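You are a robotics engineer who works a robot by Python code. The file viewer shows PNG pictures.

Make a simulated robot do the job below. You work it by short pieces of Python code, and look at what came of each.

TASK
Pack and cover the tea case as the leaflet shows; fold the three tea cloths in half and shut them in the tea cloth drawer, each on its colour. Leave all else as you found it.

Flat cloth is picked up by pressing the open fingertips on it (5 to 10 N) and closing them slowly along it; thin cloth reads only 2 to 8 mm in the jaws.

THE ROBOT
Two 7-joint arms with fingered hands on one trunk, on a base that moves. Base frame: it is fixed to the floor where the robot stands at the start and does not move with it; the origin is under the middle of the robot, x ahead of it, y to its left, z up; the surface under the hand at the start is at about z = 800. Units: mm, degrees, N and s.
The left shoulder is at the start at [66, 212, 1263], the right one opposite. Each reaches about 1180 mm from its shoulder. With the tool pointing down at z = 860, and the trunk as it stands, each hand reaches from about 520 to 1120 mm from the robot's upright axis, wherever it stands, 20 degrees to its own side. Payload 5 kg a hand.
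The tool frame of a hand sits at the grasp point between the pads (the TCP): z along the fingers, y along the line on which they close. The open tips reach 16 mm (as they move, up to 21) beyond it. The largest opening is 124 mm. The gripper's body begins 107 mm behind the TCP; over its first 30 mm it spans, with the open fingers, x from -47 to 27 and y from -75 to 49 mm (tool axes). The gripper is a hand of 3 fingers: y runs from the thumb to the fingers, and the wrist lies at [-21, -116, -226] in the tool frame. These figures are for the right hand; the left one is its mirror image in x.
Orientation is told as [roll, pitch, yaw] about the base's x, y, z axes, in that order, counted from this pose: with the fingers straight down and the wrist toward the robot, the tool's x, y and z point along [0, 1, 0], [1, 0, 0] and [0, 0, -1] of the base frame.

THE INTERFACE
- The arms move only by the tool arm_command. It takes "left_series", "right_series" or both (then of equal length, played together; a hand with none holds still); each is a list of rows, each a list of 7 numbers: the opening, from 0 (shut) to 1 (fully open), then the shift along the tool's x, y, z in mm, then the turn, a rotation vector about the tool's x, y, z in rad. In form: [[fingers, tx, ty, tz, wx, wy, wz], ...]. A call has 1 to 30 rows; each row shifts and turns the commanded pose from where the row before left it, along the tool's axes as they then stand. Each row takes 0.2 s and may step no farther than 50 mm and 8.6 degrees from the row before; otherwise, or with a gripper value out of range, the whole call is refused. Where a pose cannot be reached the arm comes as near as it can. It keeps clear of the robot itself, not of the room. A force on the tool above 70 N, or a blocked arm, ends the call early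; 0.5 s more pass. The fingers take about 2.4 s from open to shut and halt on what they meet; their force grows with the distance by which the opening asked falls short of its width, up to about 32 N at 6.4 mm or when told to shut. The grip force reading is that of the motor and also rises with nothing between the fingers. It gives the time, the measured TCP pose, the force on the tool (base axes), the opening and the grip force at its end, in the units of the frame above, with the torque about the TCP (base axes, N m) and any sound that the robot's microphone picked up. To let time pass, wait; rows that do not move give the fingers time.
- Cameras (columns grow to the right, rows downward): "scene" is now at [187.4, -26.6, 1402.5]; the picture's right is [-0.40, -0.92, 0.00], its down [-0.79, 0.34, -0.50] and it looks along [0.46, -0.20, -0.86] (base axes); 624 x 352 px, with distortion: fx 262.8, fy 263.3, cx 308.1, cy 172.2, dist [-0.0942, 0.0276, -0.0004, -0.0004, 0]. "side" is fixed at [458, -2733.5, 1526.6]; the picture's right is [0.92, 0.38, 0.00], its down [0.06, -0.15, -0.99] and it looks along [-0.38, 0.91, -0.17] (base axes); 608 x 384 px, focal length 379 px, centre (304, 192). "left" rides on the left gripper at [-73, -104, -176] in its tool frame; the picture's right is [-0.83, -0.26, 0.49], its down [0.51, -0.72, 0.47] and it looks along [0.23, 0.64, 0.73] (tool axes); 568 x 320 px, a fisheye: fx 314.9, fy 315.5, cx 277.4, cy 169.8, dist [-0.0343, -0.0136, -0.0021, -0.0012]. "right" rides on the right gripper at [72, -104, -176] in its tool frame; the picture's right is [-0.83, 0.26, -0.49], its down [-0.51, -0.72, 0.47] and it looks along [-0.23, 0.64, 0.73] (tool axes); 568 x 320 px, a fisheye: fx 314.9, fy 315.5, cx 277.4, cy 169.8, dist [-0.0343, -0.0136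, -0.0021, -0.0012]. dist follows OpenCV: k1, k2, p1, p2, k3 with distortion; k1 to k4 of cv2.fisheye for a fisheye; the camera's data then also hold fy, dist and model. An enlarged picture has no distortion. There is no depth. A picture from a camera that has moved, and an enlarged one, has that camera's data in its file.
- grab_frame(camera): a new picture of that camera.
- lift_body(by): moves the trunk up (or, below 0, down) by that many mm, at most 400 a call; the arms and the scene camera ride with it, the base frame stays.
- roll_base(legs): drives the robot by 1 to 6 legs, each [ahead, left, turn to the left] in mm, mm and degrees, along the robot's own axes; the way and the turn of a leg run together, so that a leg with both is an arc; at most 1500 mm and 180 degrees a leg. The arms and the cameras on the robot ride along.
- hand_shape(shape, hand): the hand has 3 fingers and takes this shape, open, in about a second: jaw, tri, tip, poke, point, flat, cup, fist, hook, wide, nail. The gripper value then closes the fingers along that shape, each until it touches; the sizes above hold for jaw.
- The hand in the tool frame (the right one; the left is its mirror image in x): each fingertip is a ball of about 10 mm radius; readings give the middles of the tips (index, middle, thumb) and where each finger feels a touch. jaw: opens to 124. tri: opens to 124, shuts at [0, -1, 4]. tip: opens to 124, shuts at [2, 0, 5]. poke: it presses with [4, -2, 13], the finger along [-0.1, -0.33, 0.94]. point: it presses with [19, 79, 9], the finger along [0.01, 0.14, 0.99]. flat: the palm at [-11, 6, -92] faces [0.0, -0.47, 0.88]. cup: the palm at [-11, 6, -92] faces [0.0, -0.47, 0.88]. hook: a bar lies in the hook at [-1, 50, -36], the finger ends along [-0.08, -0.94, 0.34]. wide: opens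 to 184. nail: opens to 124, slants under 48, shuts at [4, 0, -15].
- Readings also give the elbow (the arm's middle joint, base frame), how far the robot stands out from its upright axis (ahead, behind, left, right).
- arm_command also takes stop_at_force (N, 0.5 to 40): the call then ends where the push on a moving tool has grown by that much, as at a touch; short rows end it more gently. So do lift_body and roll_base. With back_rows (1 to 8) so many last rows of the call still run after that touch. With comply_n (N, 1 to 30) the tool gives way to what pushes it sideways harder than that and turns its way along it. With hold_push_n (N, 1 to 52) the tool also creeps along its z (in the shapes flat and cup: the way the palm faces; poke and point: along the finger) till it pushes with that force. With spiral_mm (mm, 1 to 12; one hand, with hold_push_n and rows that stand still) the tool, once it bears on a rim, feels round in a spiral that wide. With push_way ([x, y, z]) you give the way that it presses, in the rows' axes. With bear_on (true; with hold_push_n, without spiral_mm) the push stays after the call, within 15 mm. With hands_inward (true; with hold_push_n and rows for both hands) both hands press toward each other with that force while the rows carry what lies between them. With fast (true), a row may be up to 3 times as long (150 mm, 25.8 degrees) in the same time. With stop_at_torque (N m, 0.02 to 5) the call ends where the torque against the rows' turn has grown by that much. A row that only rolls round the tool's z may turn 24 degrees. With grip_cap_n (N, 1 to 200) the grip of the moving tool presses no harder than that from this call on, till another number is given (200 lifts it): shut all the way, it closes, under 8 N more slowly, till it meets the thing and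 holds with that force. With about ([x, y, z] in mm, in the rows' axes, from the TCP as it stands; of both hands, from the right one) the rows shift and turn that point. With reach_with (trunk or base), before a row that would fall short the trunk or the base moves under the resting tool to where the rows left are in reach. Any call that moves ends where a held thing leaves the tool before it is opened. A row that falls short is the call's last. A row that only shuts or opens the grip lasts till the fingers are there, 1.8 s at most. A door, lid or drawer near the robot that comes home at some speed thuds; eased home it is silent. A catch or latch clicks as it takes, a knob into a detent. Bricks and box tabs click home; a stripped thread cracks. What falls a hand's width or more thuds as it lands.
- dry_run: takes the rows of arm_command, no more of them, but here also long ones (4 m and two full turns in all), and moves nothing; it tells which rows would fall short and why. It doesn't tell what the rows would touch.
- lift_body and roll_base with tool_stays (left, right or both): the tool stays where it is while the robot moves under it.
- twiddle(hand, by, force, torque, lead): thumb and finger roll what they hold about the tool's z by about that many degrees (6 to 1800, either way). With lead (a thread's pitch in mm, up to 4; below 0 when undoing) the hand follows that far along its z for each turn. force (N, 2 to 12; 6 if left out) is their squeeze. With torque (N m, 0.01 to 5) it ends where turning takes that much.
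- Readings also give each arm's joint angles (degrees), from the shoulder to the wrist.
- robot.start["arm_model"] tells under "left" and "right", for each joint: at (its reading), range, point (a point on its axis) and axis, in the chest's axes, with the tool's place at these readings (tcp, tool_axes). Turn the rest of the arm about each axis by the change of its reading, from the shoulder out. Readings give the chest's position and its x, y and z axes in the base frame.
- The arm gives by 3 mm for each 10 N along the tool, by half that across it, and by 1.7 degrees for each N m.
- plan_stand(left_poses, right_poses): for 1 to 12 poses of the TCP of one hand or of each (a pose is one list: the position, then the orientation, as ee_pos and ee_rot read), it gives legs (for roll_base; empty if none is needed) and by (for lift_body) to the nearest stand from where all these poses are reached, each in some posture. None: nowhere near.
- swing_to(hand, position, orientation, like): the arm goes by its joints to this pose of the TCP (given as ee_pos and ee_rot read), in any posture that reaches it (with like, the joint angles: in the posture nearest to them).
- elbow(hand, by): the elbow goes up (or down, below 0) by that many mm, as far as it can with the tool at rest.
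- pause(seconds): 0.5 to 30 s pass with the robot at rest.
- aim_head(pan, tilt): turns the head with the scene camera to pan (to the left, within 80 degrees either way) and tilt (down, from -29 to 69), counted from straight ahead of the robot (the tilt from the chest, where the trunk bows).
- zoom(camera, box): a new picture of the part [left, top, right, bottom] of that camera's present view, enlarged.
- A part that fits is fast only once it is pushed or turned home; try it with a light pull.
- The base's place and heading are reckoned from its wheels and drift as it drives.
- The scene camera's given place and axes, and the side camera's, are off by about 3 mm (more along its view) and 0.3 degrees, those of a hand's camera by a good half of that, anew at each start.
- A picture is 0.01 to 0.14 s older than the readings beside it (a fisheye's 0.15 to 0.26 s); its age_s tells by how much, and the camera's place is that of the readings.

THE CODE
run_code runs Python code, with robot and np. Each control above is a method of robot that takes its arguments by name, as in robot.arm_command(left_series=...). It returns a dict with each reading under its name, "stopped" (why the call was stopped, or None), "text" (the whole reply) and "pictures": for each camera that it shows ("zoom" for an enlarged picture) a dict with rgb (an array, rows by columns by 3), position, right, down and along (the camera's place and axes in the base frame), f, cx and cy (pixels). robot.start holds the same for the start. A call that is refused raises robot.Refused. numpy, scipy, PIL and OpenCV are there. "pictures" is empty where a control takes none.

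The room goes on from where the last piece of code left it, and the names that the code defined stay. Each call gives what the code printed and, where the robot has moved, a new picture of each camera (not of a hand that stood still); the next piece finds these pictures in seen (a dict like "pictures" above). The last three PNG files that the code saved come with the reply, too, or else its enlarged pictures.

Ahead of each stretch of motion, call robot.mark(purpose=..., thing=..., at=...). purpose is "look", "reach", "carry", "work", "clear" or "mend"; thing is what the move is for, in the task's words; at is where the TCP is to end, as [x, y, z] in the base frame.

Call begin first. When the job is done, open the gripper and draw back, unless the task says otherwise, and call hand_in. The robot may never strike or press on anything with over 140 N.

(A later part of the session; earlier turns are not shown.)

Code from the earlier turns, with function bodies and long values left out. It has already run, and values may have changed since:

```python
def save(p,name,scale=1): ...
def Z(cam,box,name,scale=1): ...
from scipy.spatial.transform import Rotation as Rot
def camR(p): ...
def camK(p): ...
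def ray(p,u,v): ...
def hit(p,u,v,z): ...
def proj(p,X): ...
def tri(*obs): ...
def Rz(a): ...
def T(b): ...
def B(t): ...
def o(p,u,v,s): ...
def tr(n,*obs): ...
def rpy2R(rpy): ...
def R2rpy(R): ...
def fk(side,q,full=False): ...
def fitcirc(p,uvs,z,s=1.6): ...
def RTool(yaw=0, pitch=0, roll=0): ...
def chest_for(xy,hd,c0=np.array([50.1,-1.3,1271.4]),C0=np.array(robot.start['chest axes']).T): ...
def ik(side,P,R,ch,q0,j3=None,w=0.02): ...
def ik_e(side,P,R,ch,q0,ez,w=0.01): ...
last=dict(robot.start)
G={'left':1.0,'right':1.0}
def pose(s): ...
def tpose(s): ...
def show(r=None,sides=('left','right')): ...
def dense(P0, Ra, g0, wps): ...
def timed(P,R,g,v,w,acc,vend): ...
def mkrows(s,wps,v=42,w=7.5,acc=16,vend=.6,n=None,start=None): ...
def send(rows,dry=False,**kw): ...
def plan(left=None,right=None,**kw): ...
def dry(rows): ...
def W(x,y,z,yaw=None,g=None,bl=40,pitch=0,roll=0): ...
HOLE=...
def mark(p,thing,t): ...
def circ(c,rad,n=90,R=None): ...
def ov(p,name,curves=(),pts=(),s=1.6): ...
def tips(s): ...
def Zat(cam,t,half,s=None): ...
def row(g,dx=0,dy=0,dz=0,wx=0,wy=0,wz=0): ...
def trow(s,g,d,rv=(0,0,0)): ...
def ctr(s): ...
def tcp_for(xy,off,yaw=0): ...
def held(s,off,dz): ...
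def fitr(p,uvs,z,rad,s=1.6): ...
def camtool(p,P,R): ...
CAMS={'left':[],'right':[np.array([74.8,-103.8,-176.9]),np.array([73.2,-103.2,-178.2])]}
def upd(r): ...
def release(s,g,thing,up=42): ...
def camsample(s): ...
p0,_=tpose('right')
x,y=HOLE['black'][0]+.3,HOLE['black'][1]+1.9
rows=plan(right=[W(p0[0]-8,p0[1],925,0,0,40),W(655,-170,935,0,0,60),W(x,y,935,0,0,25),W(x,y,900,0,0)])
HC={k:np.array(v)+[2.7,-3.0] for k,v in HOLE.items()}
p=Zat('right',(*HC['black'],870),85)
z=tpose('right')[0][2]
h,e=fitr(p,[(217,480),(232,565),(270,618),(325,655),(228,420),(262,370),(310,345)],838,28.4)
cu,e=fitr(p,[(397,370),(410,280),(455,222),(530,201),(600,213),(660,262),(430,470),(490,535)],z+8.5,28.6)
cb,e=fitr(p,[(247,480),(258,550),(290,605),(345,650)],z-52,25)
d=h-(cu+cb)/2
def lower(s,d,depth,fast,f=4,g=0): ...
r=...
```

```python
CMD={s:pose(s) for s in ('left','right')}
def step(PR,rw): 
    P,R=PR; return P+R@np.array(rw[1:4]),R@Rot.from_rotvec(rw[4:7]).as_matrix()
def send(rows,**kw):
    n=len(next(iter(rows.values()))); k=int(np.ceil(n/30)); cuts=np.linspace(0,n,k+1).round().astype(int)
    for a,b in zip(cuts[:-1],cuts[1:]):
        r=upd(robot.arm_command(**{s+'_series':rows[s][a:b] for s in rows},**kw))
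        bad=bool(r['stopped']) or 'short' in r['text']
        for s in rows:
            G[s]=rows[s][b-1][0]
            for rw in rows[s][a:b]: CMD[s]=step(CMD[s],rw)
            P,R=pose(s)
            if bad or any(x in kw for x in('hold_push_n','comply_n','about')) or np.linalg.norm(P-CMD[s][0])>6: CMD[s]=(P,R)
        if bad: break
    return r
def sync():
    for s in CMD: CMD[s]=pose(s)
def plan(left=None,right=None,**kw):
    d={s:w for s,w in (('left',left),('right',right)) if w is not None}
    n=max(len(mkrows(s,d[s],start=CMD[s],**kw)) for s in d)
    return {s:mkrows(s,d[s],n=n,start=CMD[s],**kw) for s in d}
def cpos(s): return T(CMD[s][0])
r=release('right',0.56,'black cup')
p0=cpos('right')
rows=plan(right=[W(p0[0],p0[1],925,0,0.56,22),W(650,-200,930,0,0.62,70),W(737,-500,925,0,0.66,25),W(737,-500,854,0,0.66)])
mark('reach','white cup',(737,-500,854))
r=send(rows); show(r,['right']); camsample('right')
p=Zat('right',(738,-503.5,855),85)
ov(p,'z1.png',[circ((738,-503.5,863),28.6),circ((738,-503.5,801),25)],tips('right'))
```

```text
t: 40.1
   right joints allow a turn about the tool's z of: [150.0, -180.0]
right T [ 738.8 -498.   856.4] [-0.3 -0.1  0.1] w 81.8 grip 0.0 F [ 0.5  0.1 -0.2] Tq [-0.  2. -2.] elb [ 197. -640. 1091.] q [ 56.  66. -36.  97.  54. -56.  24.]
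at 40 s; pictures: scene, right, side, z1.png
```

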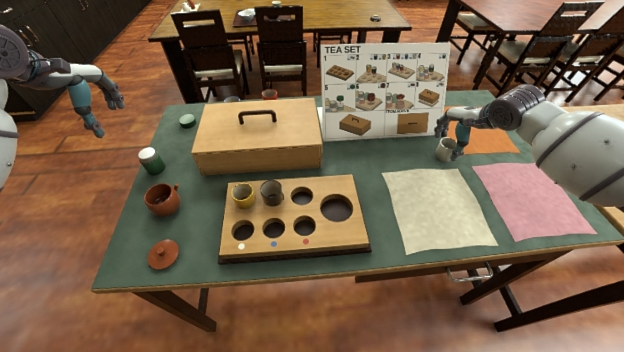

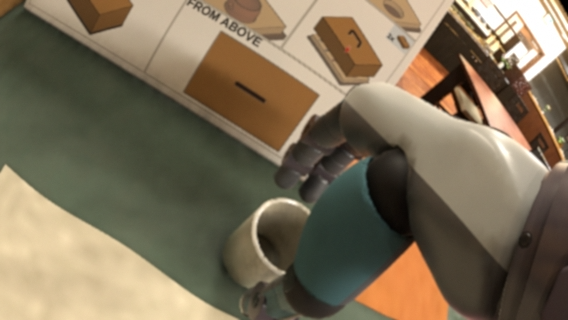

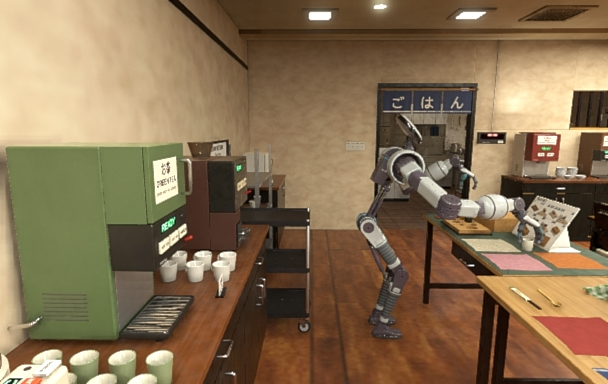

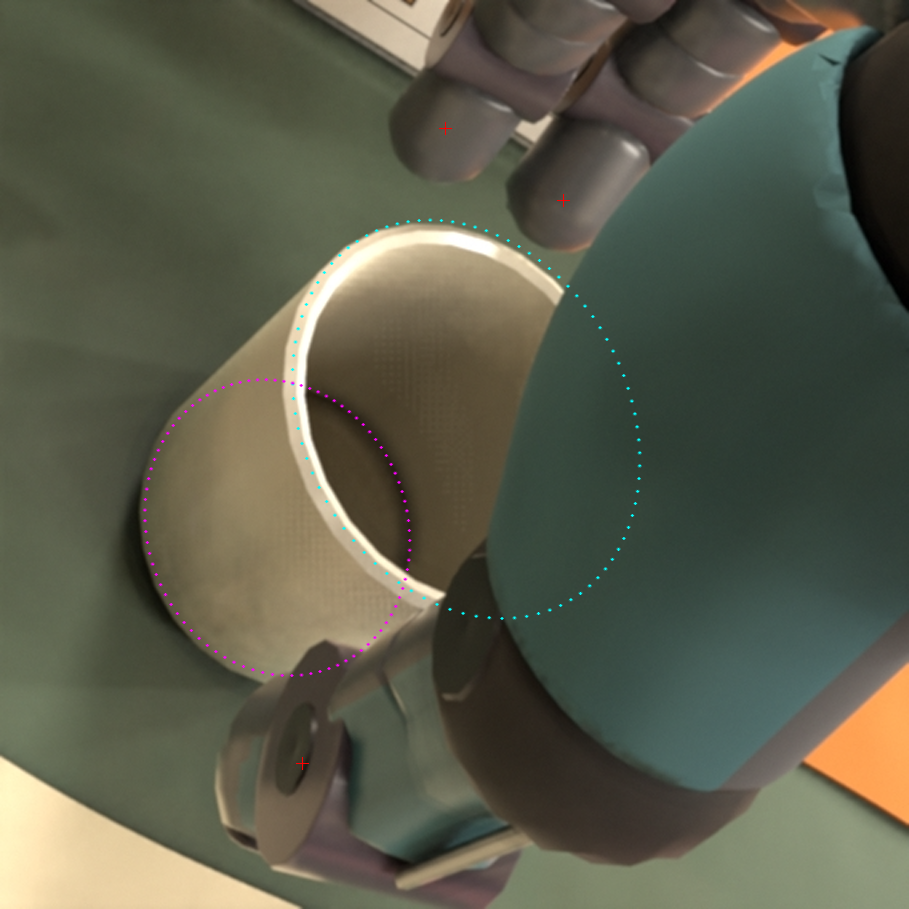

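```python
r=send({'right':[trow('right',0.6,(-1,0,-1.5)),row(0)]},grip_cap_n=12); show(r,['right'])
HC={k:np.array(v)+[1.6,-2.4] for k,v in HOLE.items()}
p0=cpos('right'); x,y=tcp_for(HC['white'],(-4.3,1.0),15)
rows=plan(right=[W(p0[0]-8,p0[1],922,0,0,35),W(560,-200,925,5,0,120),W(x,y,922,15,0,20),W(x,y,900,15,0)])
dry(rows)
mark('carry','white cup',(x,y,866))
r=send(rows); show(r,['right']); camsample('right')
p=Zat('right',(*HC['white'],870),85)
z=tpose('right')[0][2]
ov(p,'z1.png',[circ((*HC['white'],z+8.6),28.6),circ((*HC['white'],z-53.4),25)]+[circ((*HC[k],838),28.4) for k in ('white','blue')],tips('right'))
```

```text
t: 42.3
   right joints allow a turn about the tool's z of: [150.0, -180.0]
right T [ 738.5 -498.3  854.6] [-0.3 -0.1  0.1] w 46.8 grip 11.8 F [-0.4 -0.3  0.9] Tq [2. 0. 0.] elb [ 194. -641. 1089.] q [ 56.  66. -36.  97.  54. -56.  25.]
{'right': 21} every row is in reach
right fingertips at the last pose, as now bent (base frame): [[455.0, 324.0, 893.0], [470.0, 306.0, 893.0], [404.0, 277.0, 894.0]]
   t: 46.9
   right joints allow a turn about the tool's z of: [10.0, -260.0]
right T [515.2 123.2 898.9] [-0.4 -0.1 15. ] w 43.1 grip 13.0 F [-0.4  0.1  0.3] Tq [-2. -2.  1.] elb [ 388. -321.  923.] q [  67.   17.  -67.  128.   16. -106.   61.]
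at 47 s; pictures: scene, right, side, z1.png
```

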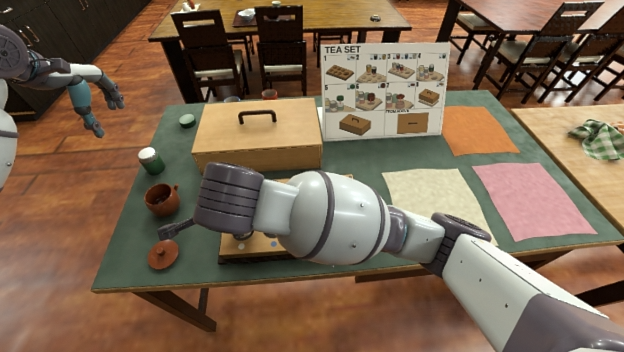

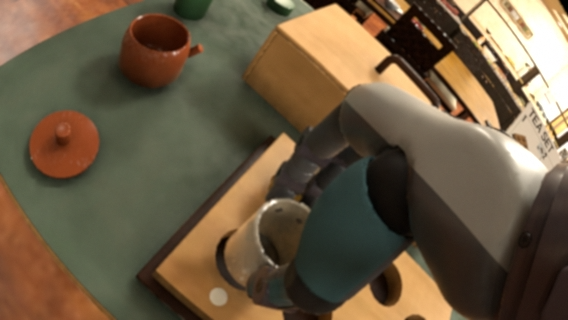

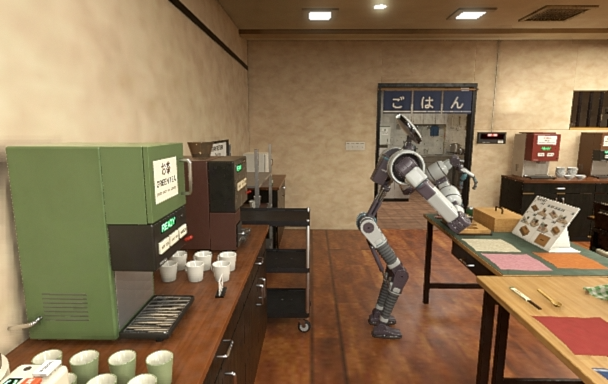

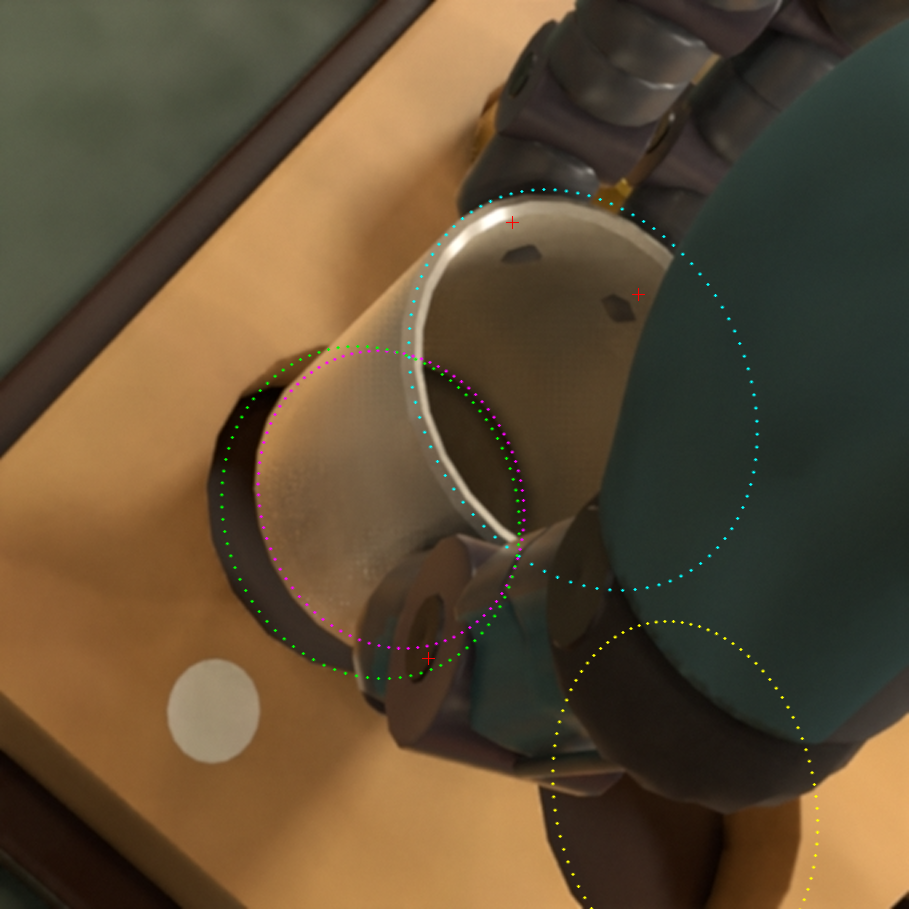

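```python
h,e=fitr(p,[(207,490),(222,570),(265,632),(320,668),(217,435),(250,388),(300,356)],838,28.4); print(h,e)
cb,e=fitr(p,[(254,490),(264,555),(300,612),(345,642)],z-52,25); print(cb,e)
d=h-cb; print(d)
def lower(s,d,depth,fast,f=4,g=0,**kw):
    rows=[trow(s,g,(d[0],d[1],-2))]+[trow(s,g,(0,0,-5))]*int(fast//5)+[trow(s,g,(0,0,-2))]*int(np.ceil((depth-2-5*(fast//5))/2))
    return send({s:rows},stop_at_force=f,**kw)
if np.linalg.norm(d)<5:
    r=lower('right',d,38,25,grip_cap_n=8); show(r,['right'])
# measure the left-hand things from the waiting left camera
pL1=Z('left',[375,0,480,80],'z1.png',1.6)
pL2=Z('left',[305,100,400,290],'z2.png',1.6)
pR1=Z('right',[10,0,220,200],'z3.png',1.6)
```

```text
[516.6 120.2] 0.45
[516.1 118.6] 0.21
[0.5 1.6]
STOPPED stopped in row 11 (right hand): the force on the tool changed by as much as was asked; the commanded pose now lies on the row's line, as far along as the tool got
   t: 49.5
   right joints allow a turn about the tool's z of: [20.0, -260.0]
   stopped in row 11 (right hand): the force on the tool changed by as much as was asked; the commanded pose now lies on the row's line, as far along as the tool got
right T [517.2 123.7 866.3] [-0.3 -0.2 15.1] w 42.3 grip 7.8 F [ 0.1 -0.9  0.9] Tq [ 1. -4. -2.] elb [ 374. -332.  918.] q [  65.   18.  -69.  126.   14. -102.   61.]
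at 50 s; pictures: scene, right, side, z1.png, z2.png, z3.png
```

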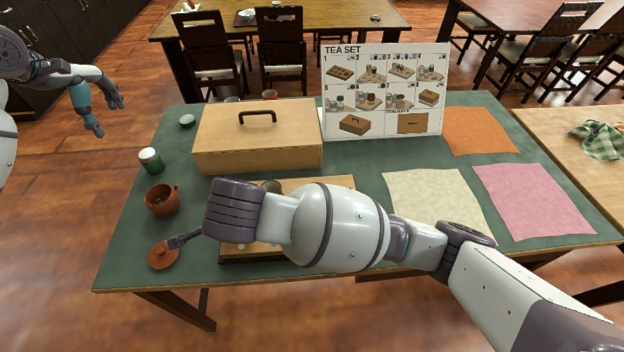

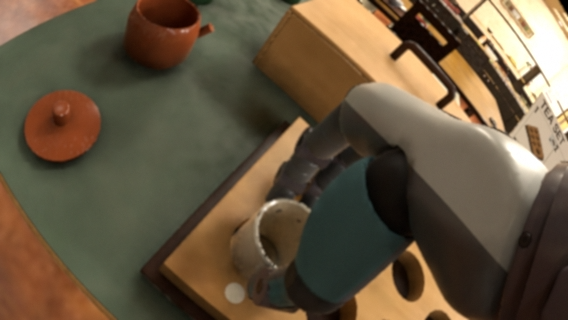

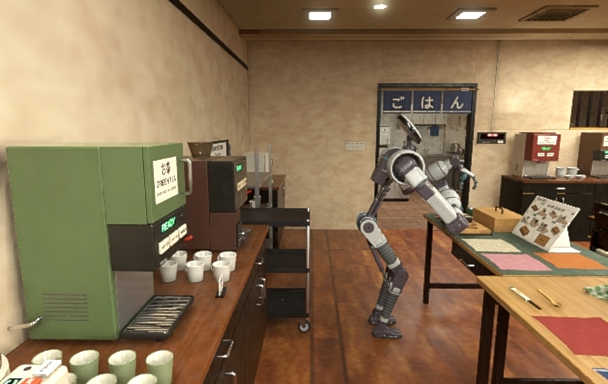

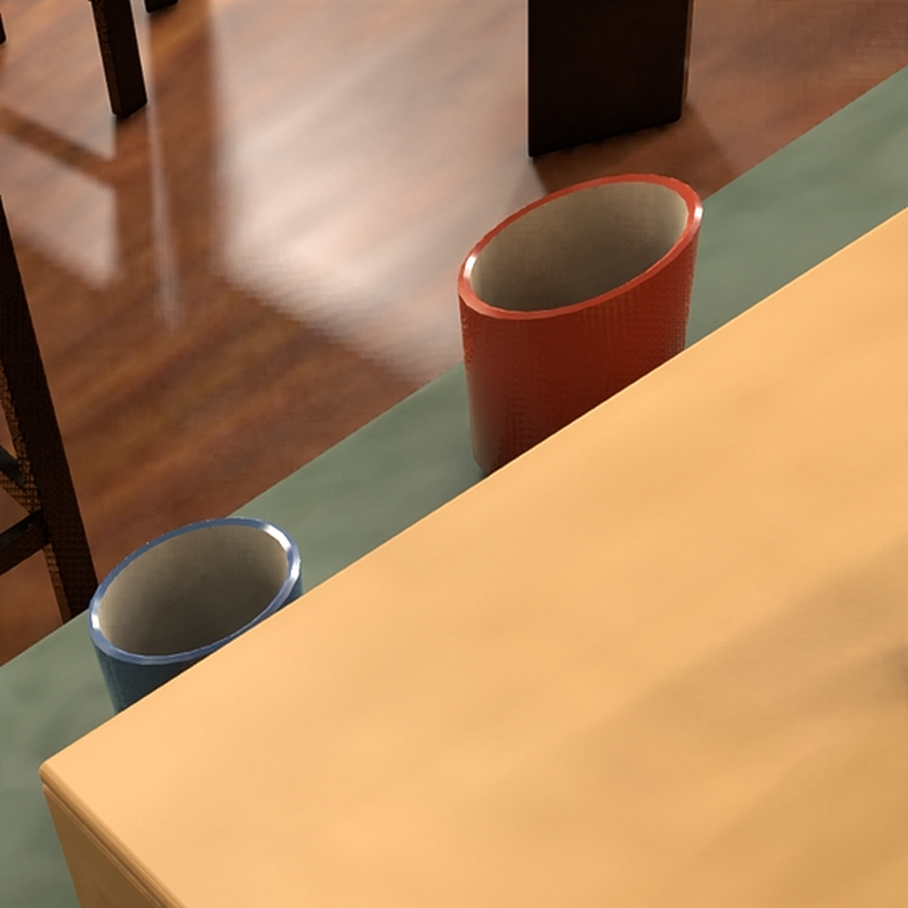

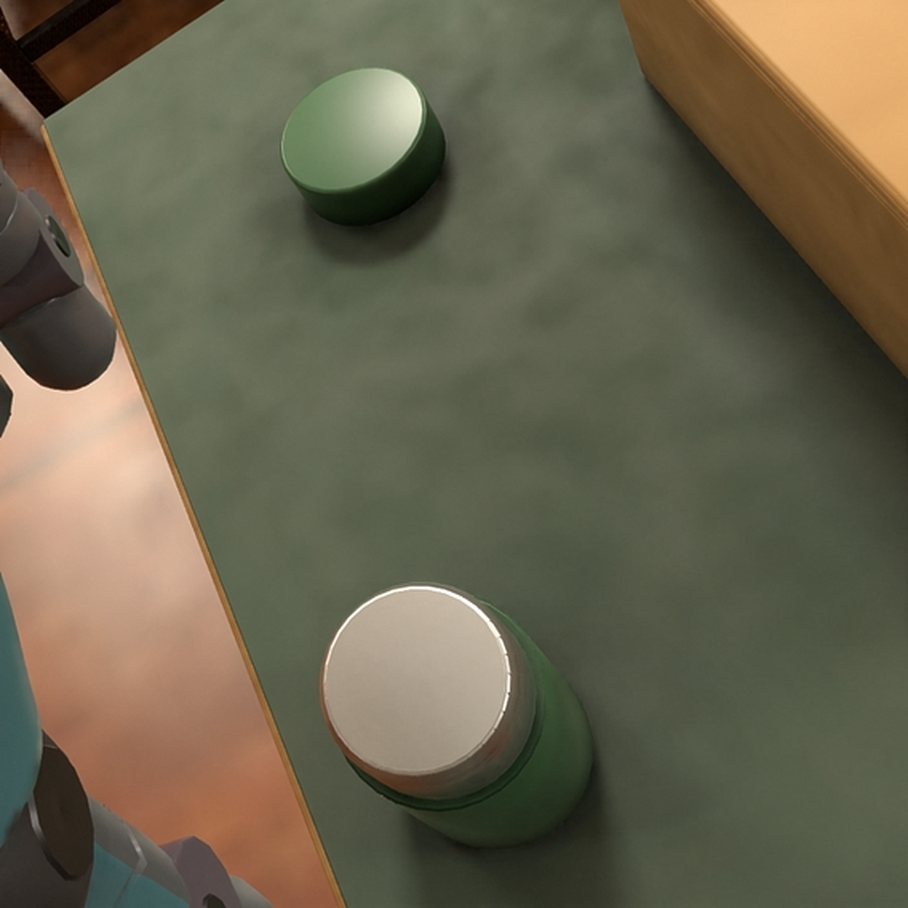

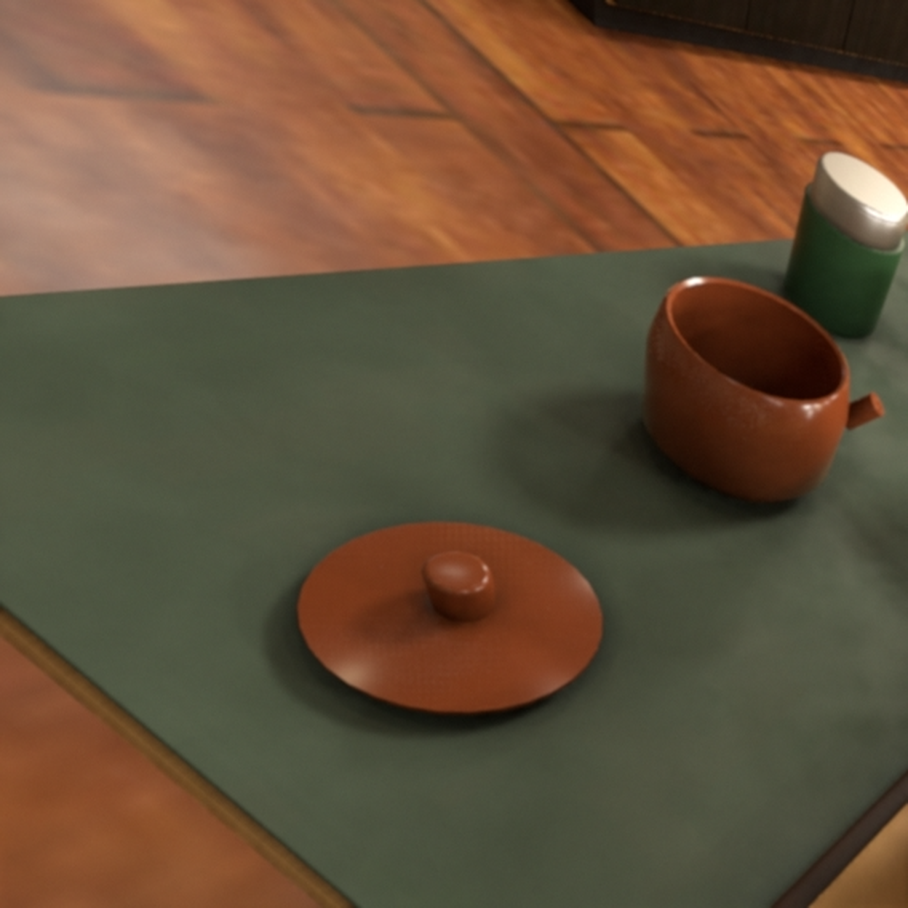

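```python
r=release('right',0.56,'white cup'); show(r,['right']); print(r['right_fingertips'],r.get('right_touch'))
print('blue',fitcirc(pL1,[(89,617),(235,516),(301,565),(150,665),(140,548)],863),'red',fitcirc(pL1,[(458,285),(650,173),(703,212),(520,319),(530,203)],863))
print('cover BL',T(hit(*o(pL1,39,770,1.6),902)))
for z in (820,822,824): print(z,'cap',fitcirc(pL2,[(280,152),(375,67),(427,110),(330,194),(310,93)],z))
print('cap base',fitcirc(pL2,[(320,215),(360,225),(420,198),(446,148)],800))
for z in (868,872,876): print(z,'neck top',fitcirc(pL2,[(321,680),(420,583),(513,680),(415,776)],z))
for z in (850,854,858): print(z,'shoulder',fitcirc(pL2,[(350,765),(430,810),(510,785),(544,700)],z))
print('caddy base',fitcirc(pL2,[(440,835),(495,848),(560,822),(594,750)],800))
pP=Z('scene',[125,140,215,280],'z1.png',1.8)
for z in (858,862,866): print(z,'pot',fitcirc(pR1,[(664,300),(705,277),(800,312),(849,375),(805,405),(715,368)],z))
for z in (804,808,812): print(z,'lid',fitcirc(pR1,[(297,608),(440,521),(603,622),(460,714)],z))
```

```text
t: 51.3
   right joints allow a turn about the tool's z of: [20.0, -260.0]
right T [517.  123.9 866.2] [-0.4 -0.2 15.1] w 74.1 grip 0.1 F [0.1 0.1 0.4] Tq [-1. -3.  1.] elb [ 374. -332.  918.] q [  65.   18.  -69.  126.   14. -102.   61.]
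[[9.3, 43.8, 5.1], [-15.1, 50.1, 5.6], [0.4, -46.3, 4.0]] None
blue [1026.5  185.8   28.8] red [1058.6   48.1   28.8]
cover BL [957.  263.3 902. ]
820 cap [994.  359.1  28.9]
822 cap [992.1 359.1  28.8]
824 cap [990.3 359.2  28.6]
cap base [992.5 358.8  29. ]
868 neck top [776.  419.1  25.2]
872 neck top [774.4 418.4  24.9]
876 neck top [772.7 417.7  24.6]
850 shoulder [775.  419.7  28.8]
854 shoulder [773.4 419.1  28.5]
858 shoulder [771.9 418.4  28.1]
caddy base [777.2 419.3  30.9]
858 pot [633.4 350.5  36.5]
862 pot [628.3 346.5  35.8]
866 pot [623.3 342.6  35. ]
804 lid [484.5 323.2  39.4]
808 lid [483.  320.6  38.7]
812 lid [481.6 318.   38. ]
at 52 s; pictures: scene, right, side, z1.png
```

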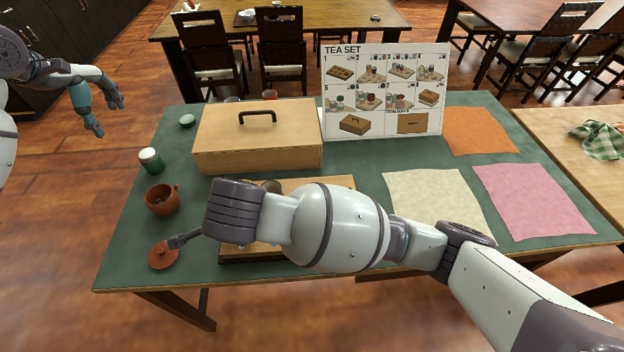

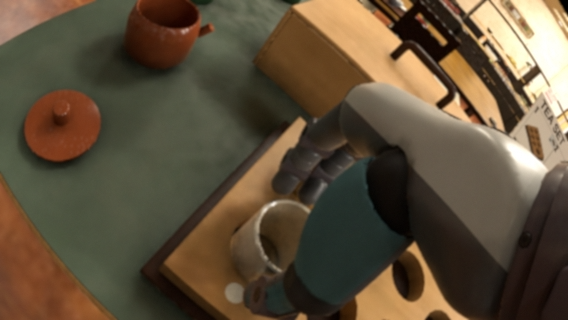

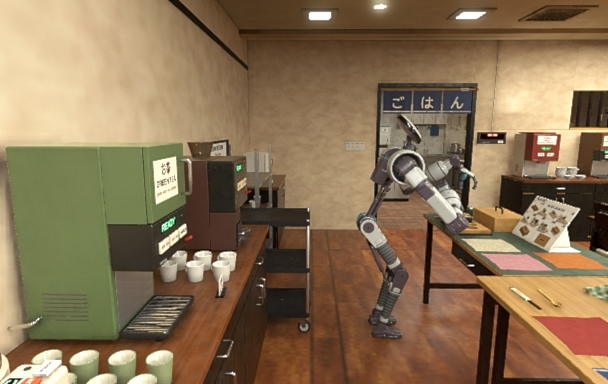

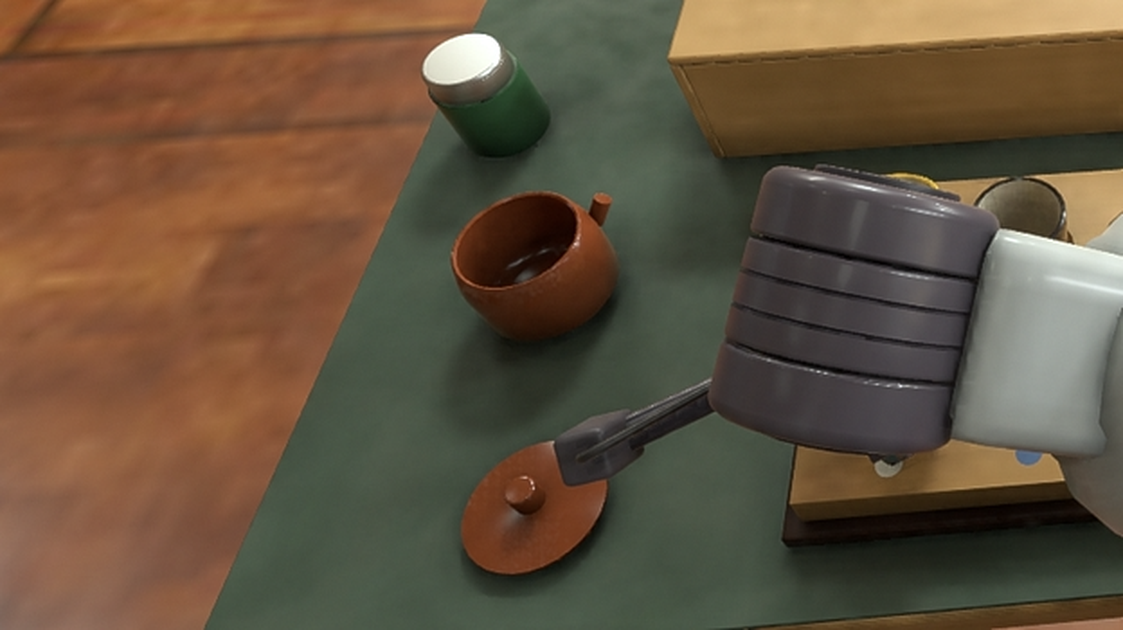

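```python
BLUE=(1026.3,186.5); RED=(1058.3,48.7)
p0=cpos('right'); x,y=tcp_for(BLUE,(4.0,0.5),40)
rows=plan(right=[W(p0[0],p0[1],930,15,0.56,22),W(560,-200,950,5,0.6,100),W(640,-520,970,0,0.66)],
          left=[W(960,270,990,30,0.66,60),W(x,y,945,40,0.64,25),W(x,y,854,40,0.64)])
dry(rows)
mark('reach','blue cup',(x,y,854))
r=send(rows); show(r); camsample('left')
p=Zat('left',(*BLUE,855),85)
ov(p,'z1.png',[circ((*BLUE,863),28.6),circ((*BLUE,801),25)],tips('left'))
```

```text
{'left': 20, 'right': 20} every row is in reach
left fingertips at the last pose, as now bent (base frame): [[927.0, 585.0, 849.0], [905.0, 596.0, 849.0], [868.0, 496.0, 850.0]]
right fingertips at the last pose, as now bent (base frame): [[821.0, -230.0, 966.0], [830.0, -252.0, 966.0], [740.0, -271.0, 967.0]]
   t: 56.1
   left joints allow a turn about the tool's z of: [80.0, -20.0]
   right joints allow a turn about the tool's z of: [140.0, -190.0]
left T [1030.   183.3  856. ] [-0.1 -0.2 39.9] w 80.2 grip 0.1 F [ 0.3  0.2 -0.8] Tq [2. 2. 0.] elb [ 501.  245. 1058.] q [ 86.   7. -35.  43.   2. -77.  60.]
right T [ 639.3 -520.5  971.7] [0.  0.  0.2] w 80.6 grip 0.0 F [-0.   0.5  0.2] Tq [ 1. -3. -5.] elb [ 105. -689. 1231.] q [ 44.  86. -24. 113.  67. -53.  30.]
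at 56 s; pictures: scene, right, left, side, z1.png
```

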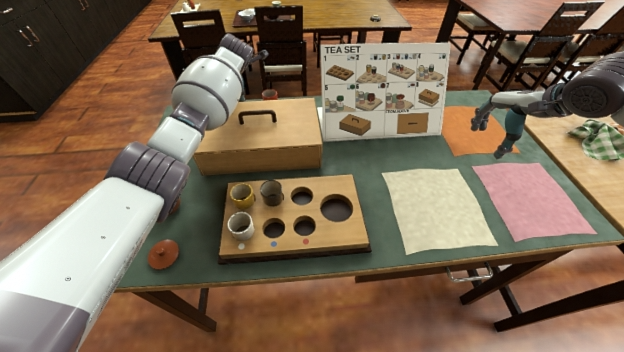

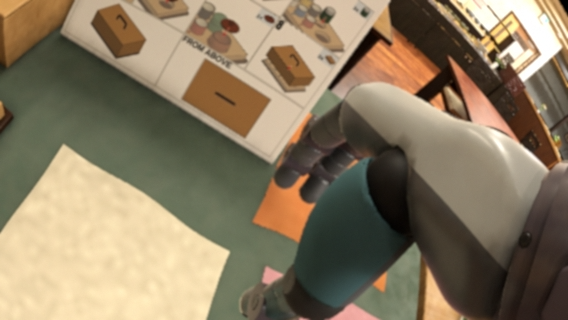

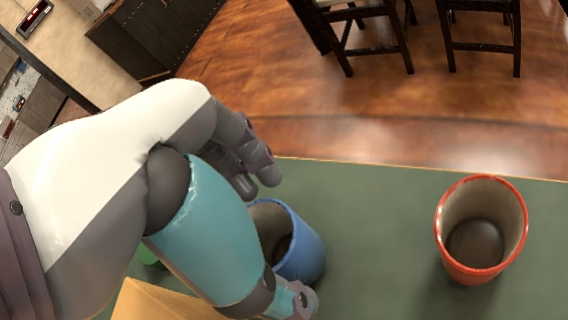

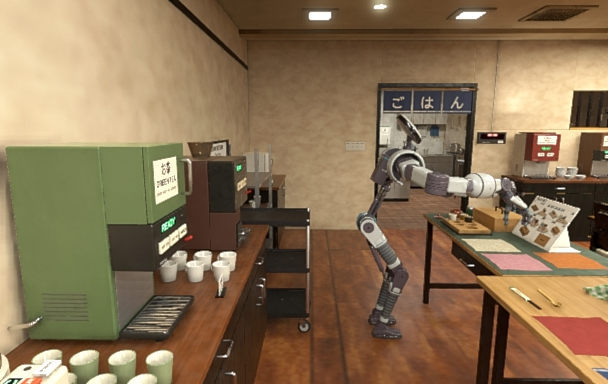

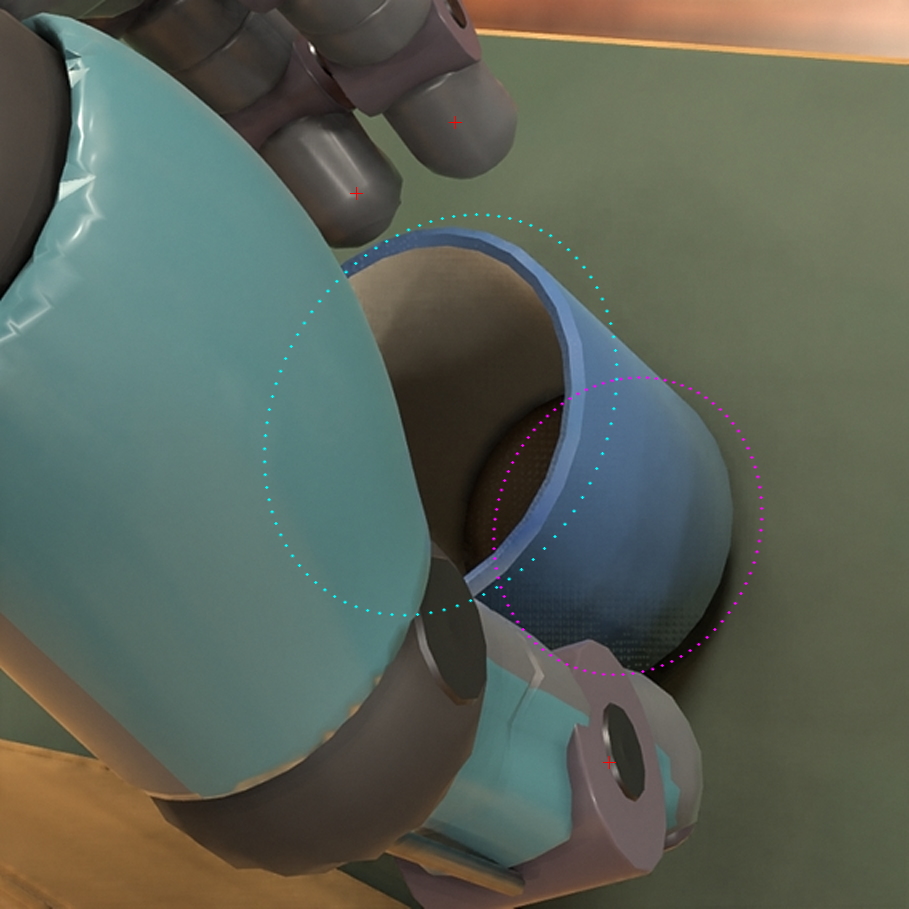

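```python
cb,e=fitr(p,[(345,265),(395,237),(450,227),(510,243),(562,290),(586,380),(572,480),(530,550),(480,593)],863,28.6); print(cb,e)
print(fitr(p,[(700,415),(733,500),(715,590),(665,655)],801,25))
x,y=tcp_for(cb,(4.0,0.5),40); pm,_=tpose('left'); d=np.array([x,y,854.3])-pm; print(d)
pr=Zat('left',(*RED,850),70); ov(pr,'z1.png',[circ((*RED,863),28.6)])
r=send({'left':[trow('left',0.62,d),row(0)]},grip_cap_n=7); show(r,['left']); print(r['left_fingertips'],r.get('left_touch'))
```

```text
[1023.6  189.8] 0.43
(array([1024.7,  190.8]), 0.45)
[-4.3  3.2 -1.7]
   t: 58.3
   left joints allow a turn about the tool's z of: [90.0, -20.0]
left T [1024.9  187.2  851.7] [ 0.  -0.2 40. ] w 47.6 grip 7.3 F [-0.4 -0.6  0.3] Tq [ 1. -1. -3.] elb [ 497.  249. 1050.] q [ 85.   8. -35.  45.   2. -78.  60.]
[[-7.6, 32.3, 5.3], [15.3, 31.7, 3.0], [-0.1, -36.4, 3.7]] [[-7.2, 24.4, 4.1], [11.9, 24.0, 4.4], [0.3, -28.1, 3.6]]
at 58 s; pictures: scene, left, side, z1.png
```

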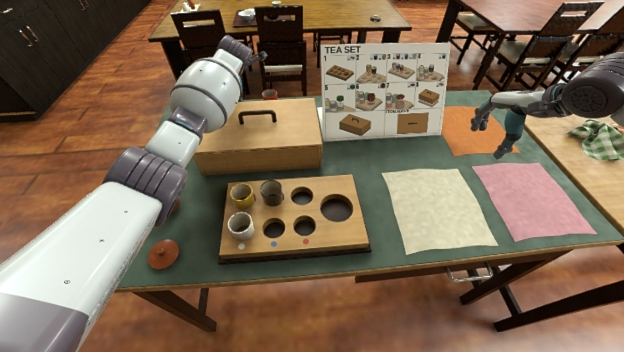

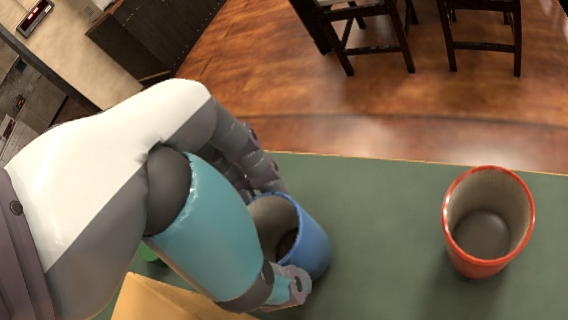

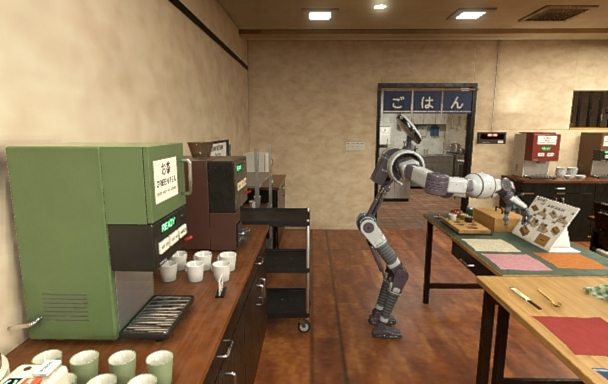

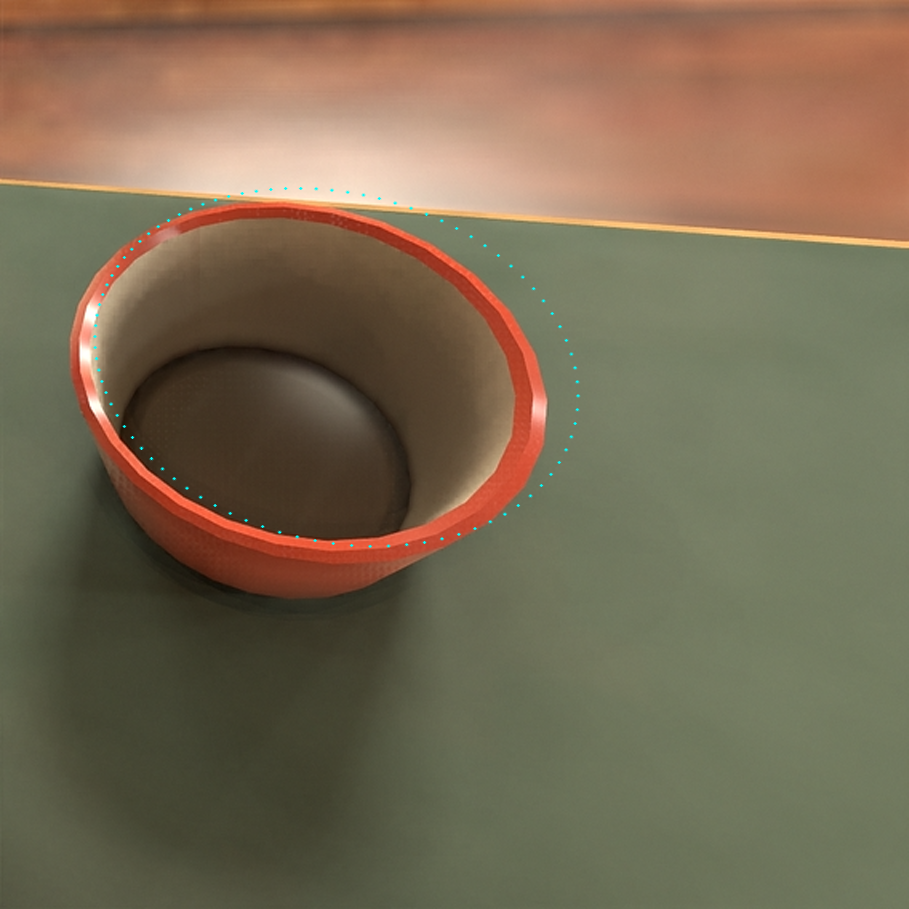

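```python
RED,e=fitr(pr,[(70,345),(100,265),(180,215),(280,201),(400,230),(500,303),(547,405),(510,505),(420,557),(330,563),(200,532),(110,460)],863,28.6); print(RED,e)
p0=cpos('left'); x,y=tcp_for(HOLE['blue'],(4.0,0.5),-8)
rows=plan(left=[W(p0[0],p0[1],990,38,0,40),W(760,190,985,20,0,90),W(x,y,955,-8,0,25),W(x,y,898,-8,0)])
dry(rows)
mark('carry','blue cup',(x,y,864))
r=send(rows); show(r,['left']); camsample('left')
p=Zat('left',(*HOLE['blue'],870),85)
z=tpose('left')[0][2]
ov(p,'z1.png',[circ((*HOLE['blue'],z+11),28.6),circ((*HOLE['blue'],z-51),25)]+[circ((*HOLE[k],838),28.4) for k in ('blue','red')],tips('left'))
```

```text
[1055.   52.] 0.68
{'left': 20} every row is in reach
left fingertips at the last pose, as now bent (base frame): [[499.0, 224.0, 892.0], [494.0, 247.0, 893.0], [430.0, 216.0, 893.0]]
   t: 62.8
   left joints allow a turn about the tool's z of: [260.0, -10.0]
left T [516.4  42.8 896. ] [-0.  -0.2 -7.8] w 46.7 grip 6.9 F [ 0.2 -0.2 -0.9] Tq [-2.  1.  2.] elb [259. 416. 876.] q [  47.   29.  -42.  139.   13. -105.   47.]
at 63 s; pictures: scene, left, side, z1.png
```

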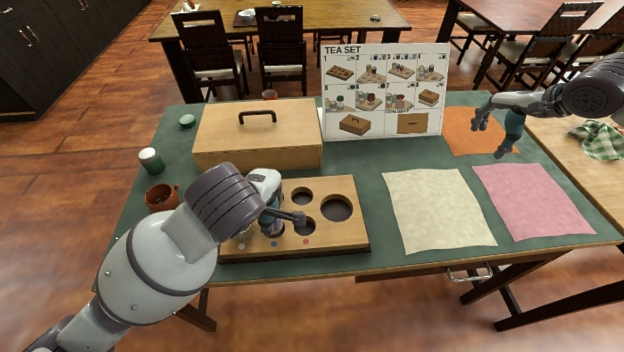

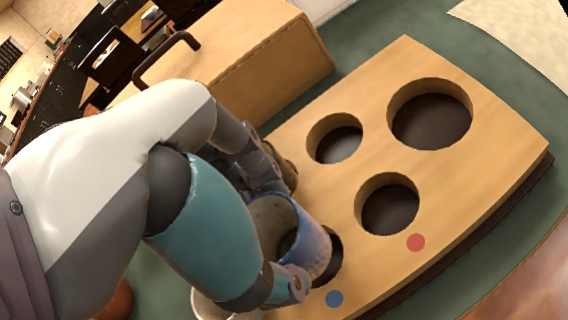

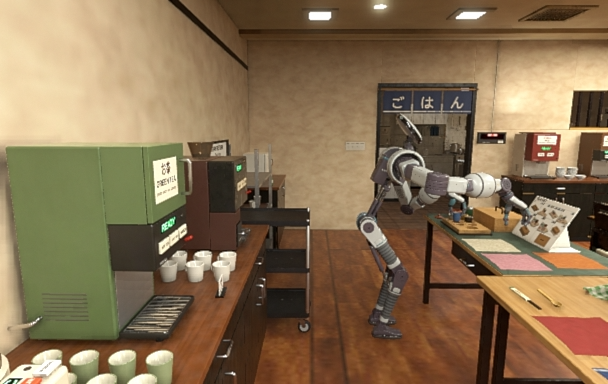

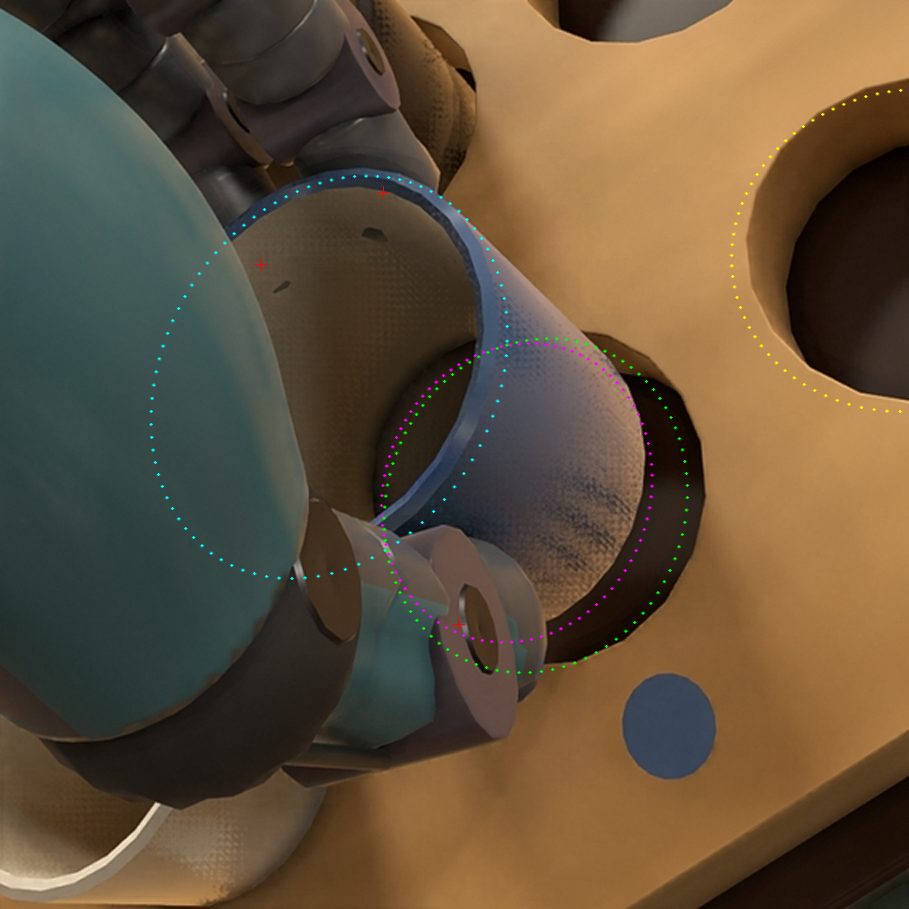

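```python
h,e=fitr(p,[(600,333),(650,355),(690,412),(705,490),(685,570),(635,632),(570,662)],838,28.4); print(h,e)
cb,e=fitr(p,[(630,395),(645,460),(630,535),(595,592),(555,620)],z-50,25); print(cb,e)
cu,e=fitr(p,[(232,228),(290,187),(360,168),(425,183),(475,235),(499,320),(485,415),(440,487),(395,526)],z+11,28.6); print(cu,e)
d=h-(cb*2+cu)/3; print(d)
pH=Z('left',[290,20,560,260],'z1.png',1.6)
if np.linalg.norm(d)<6:
    r=lower('left',d,37,22); show(r,['left'])
```

```text
[515.2  41.8] 0.47
[517.1  45.2] 0.39
[517.2  45.6] 0.48
[-2.  -3.5]
STOPPED stopped in row 13 (left hand): the force on the tool changed by as much as was asked; the commanded pose now lies on the row's line, as far along as the tool got
   t: 65.9
   left joints allow a turn about the tool's z of: [260.0, -20.0]
   stopped in row 13 (left hand): the force on the tool changed by as much as was asked; the commanded pose now lies on the row's line, as far along as the tool got
left T [513.8  39.3 864.4] [-0.  -0.2 -7.8] w 46.7 grip 6.7 F [ 0.6 -1.1  0.9] Tq [0. 3. 0.] elb [239. 423. 871.] q [  45.   30.  -45.  138.   10. -101.   48.]
at 66 s; pictures: scene, left, side, z1.png
```

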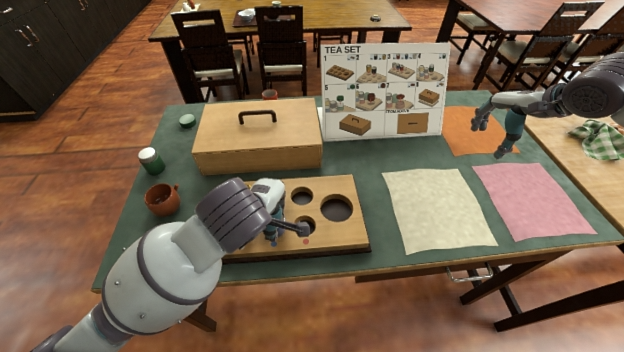

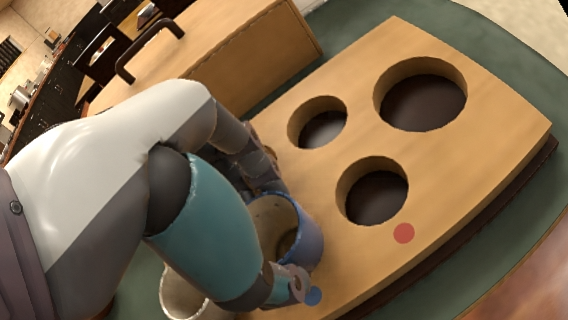

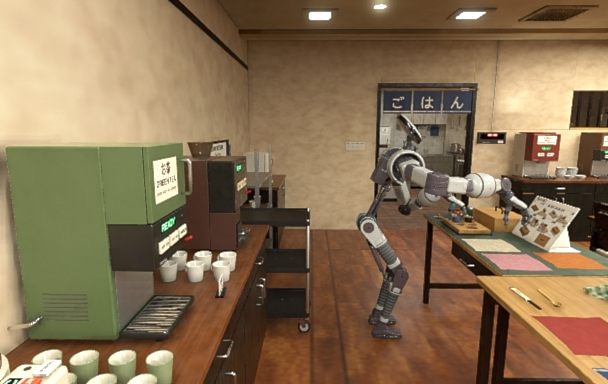

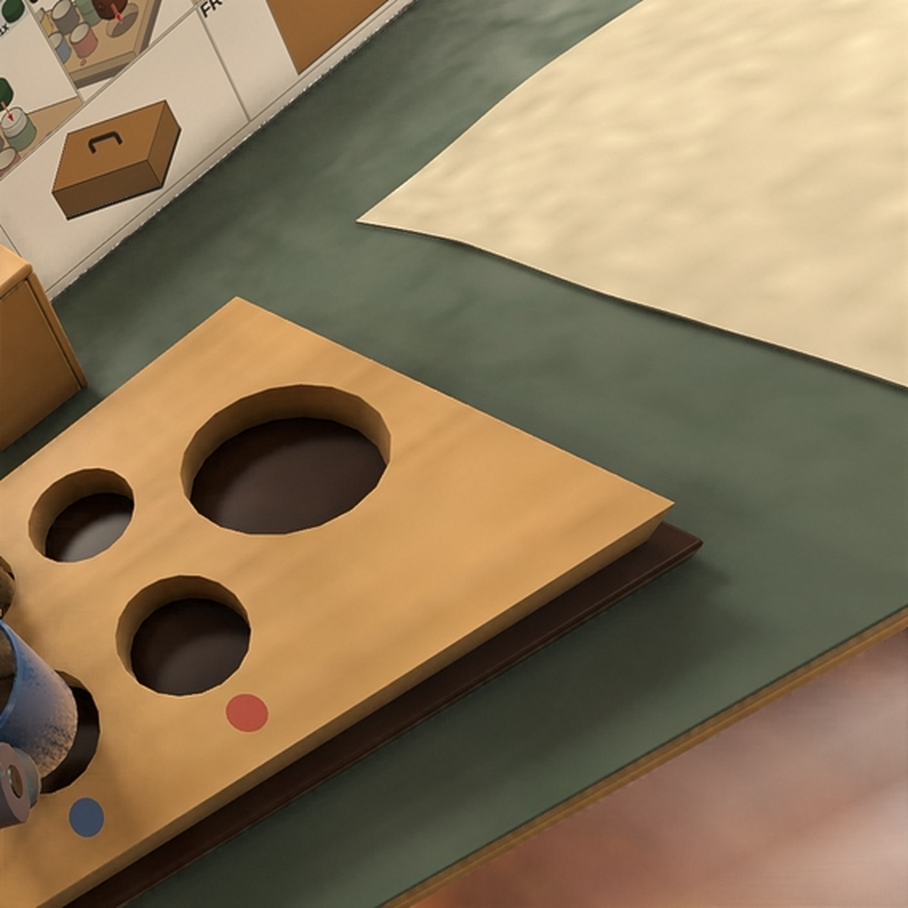

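```python
for n,uv in dict(red=[(115,637),(185,575),(251,628),(183,696)],caddy=[(28,520),(93,468),(134,505),(70,562)],pot=[(180,478),(305,384),(392,443),(270,535)]).items(): print(n,fitcirc(pH,uv,838),HOLE[n])
print([T(hit(*o(pH,u,v,1.6),838)) for u,v in [(237,296),(675,503)]])
r=release('left',0.54,'blue cup'); print(r['left_fingertips'],r.get('left_touch'))
p0=cpos('left'); x,y=tcp_for(RED,(4.0,0.5),5)
rows=plan(left=[W(p0[0],p0[1],935,-8,0.54,25),W(740,35,990,0,0.6,70),W(x,y,985,5,0.64,55),W(x,y,853,5,0.64)])
dry(rows)
mark('reach','red cup',(x,y,853))
r=send(rows); show(r,['left']); camsample('left')
p=Zat('left',(*RED,855),85)
ov(p,'z1.png',[circ((*RED,863),28.6),circ((*RED,801),25)],tips('left'))
```

```text
red [515.3 -33.9  28.7] (515.1, -30.5)
caddy [606.2 -34.4  30.7] (604.6, -31.6)
pot [ 560.3 -121.5   43.8] (558.7, -117.6)
[array([ 666.4, -184.7,  838. ]), array([ 453.5, -182.3,  838. ])]
[[-8.8, 42.9, 4.8], [15.9, 47.9, 5.5], [0.3, -43.8, 3.8]] None
{'left': 20} every row is in reach
left fingertips at the last pose, as now bent (base frame): [[1010.0, 435.0, 847.0], [1000.0, 458.0, 847.0], [928.0, 405.0, 848.0]]
   t: 72.4
   left joints allow a turn about the tool's z of: [30.0, -20.0]
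left T [1054.    45.9  852.1] [0.3 0.1 5. ] w 79.6 grip 0.1 F [1.  0.3 0. ] Tq [-0. -1. -4.] elb [ 513.  183. 1090.] q [ 90.  -0. -36.  32.  15. -59.  28.]
at 72 s; pictures: scene, left, side, z1.png
```

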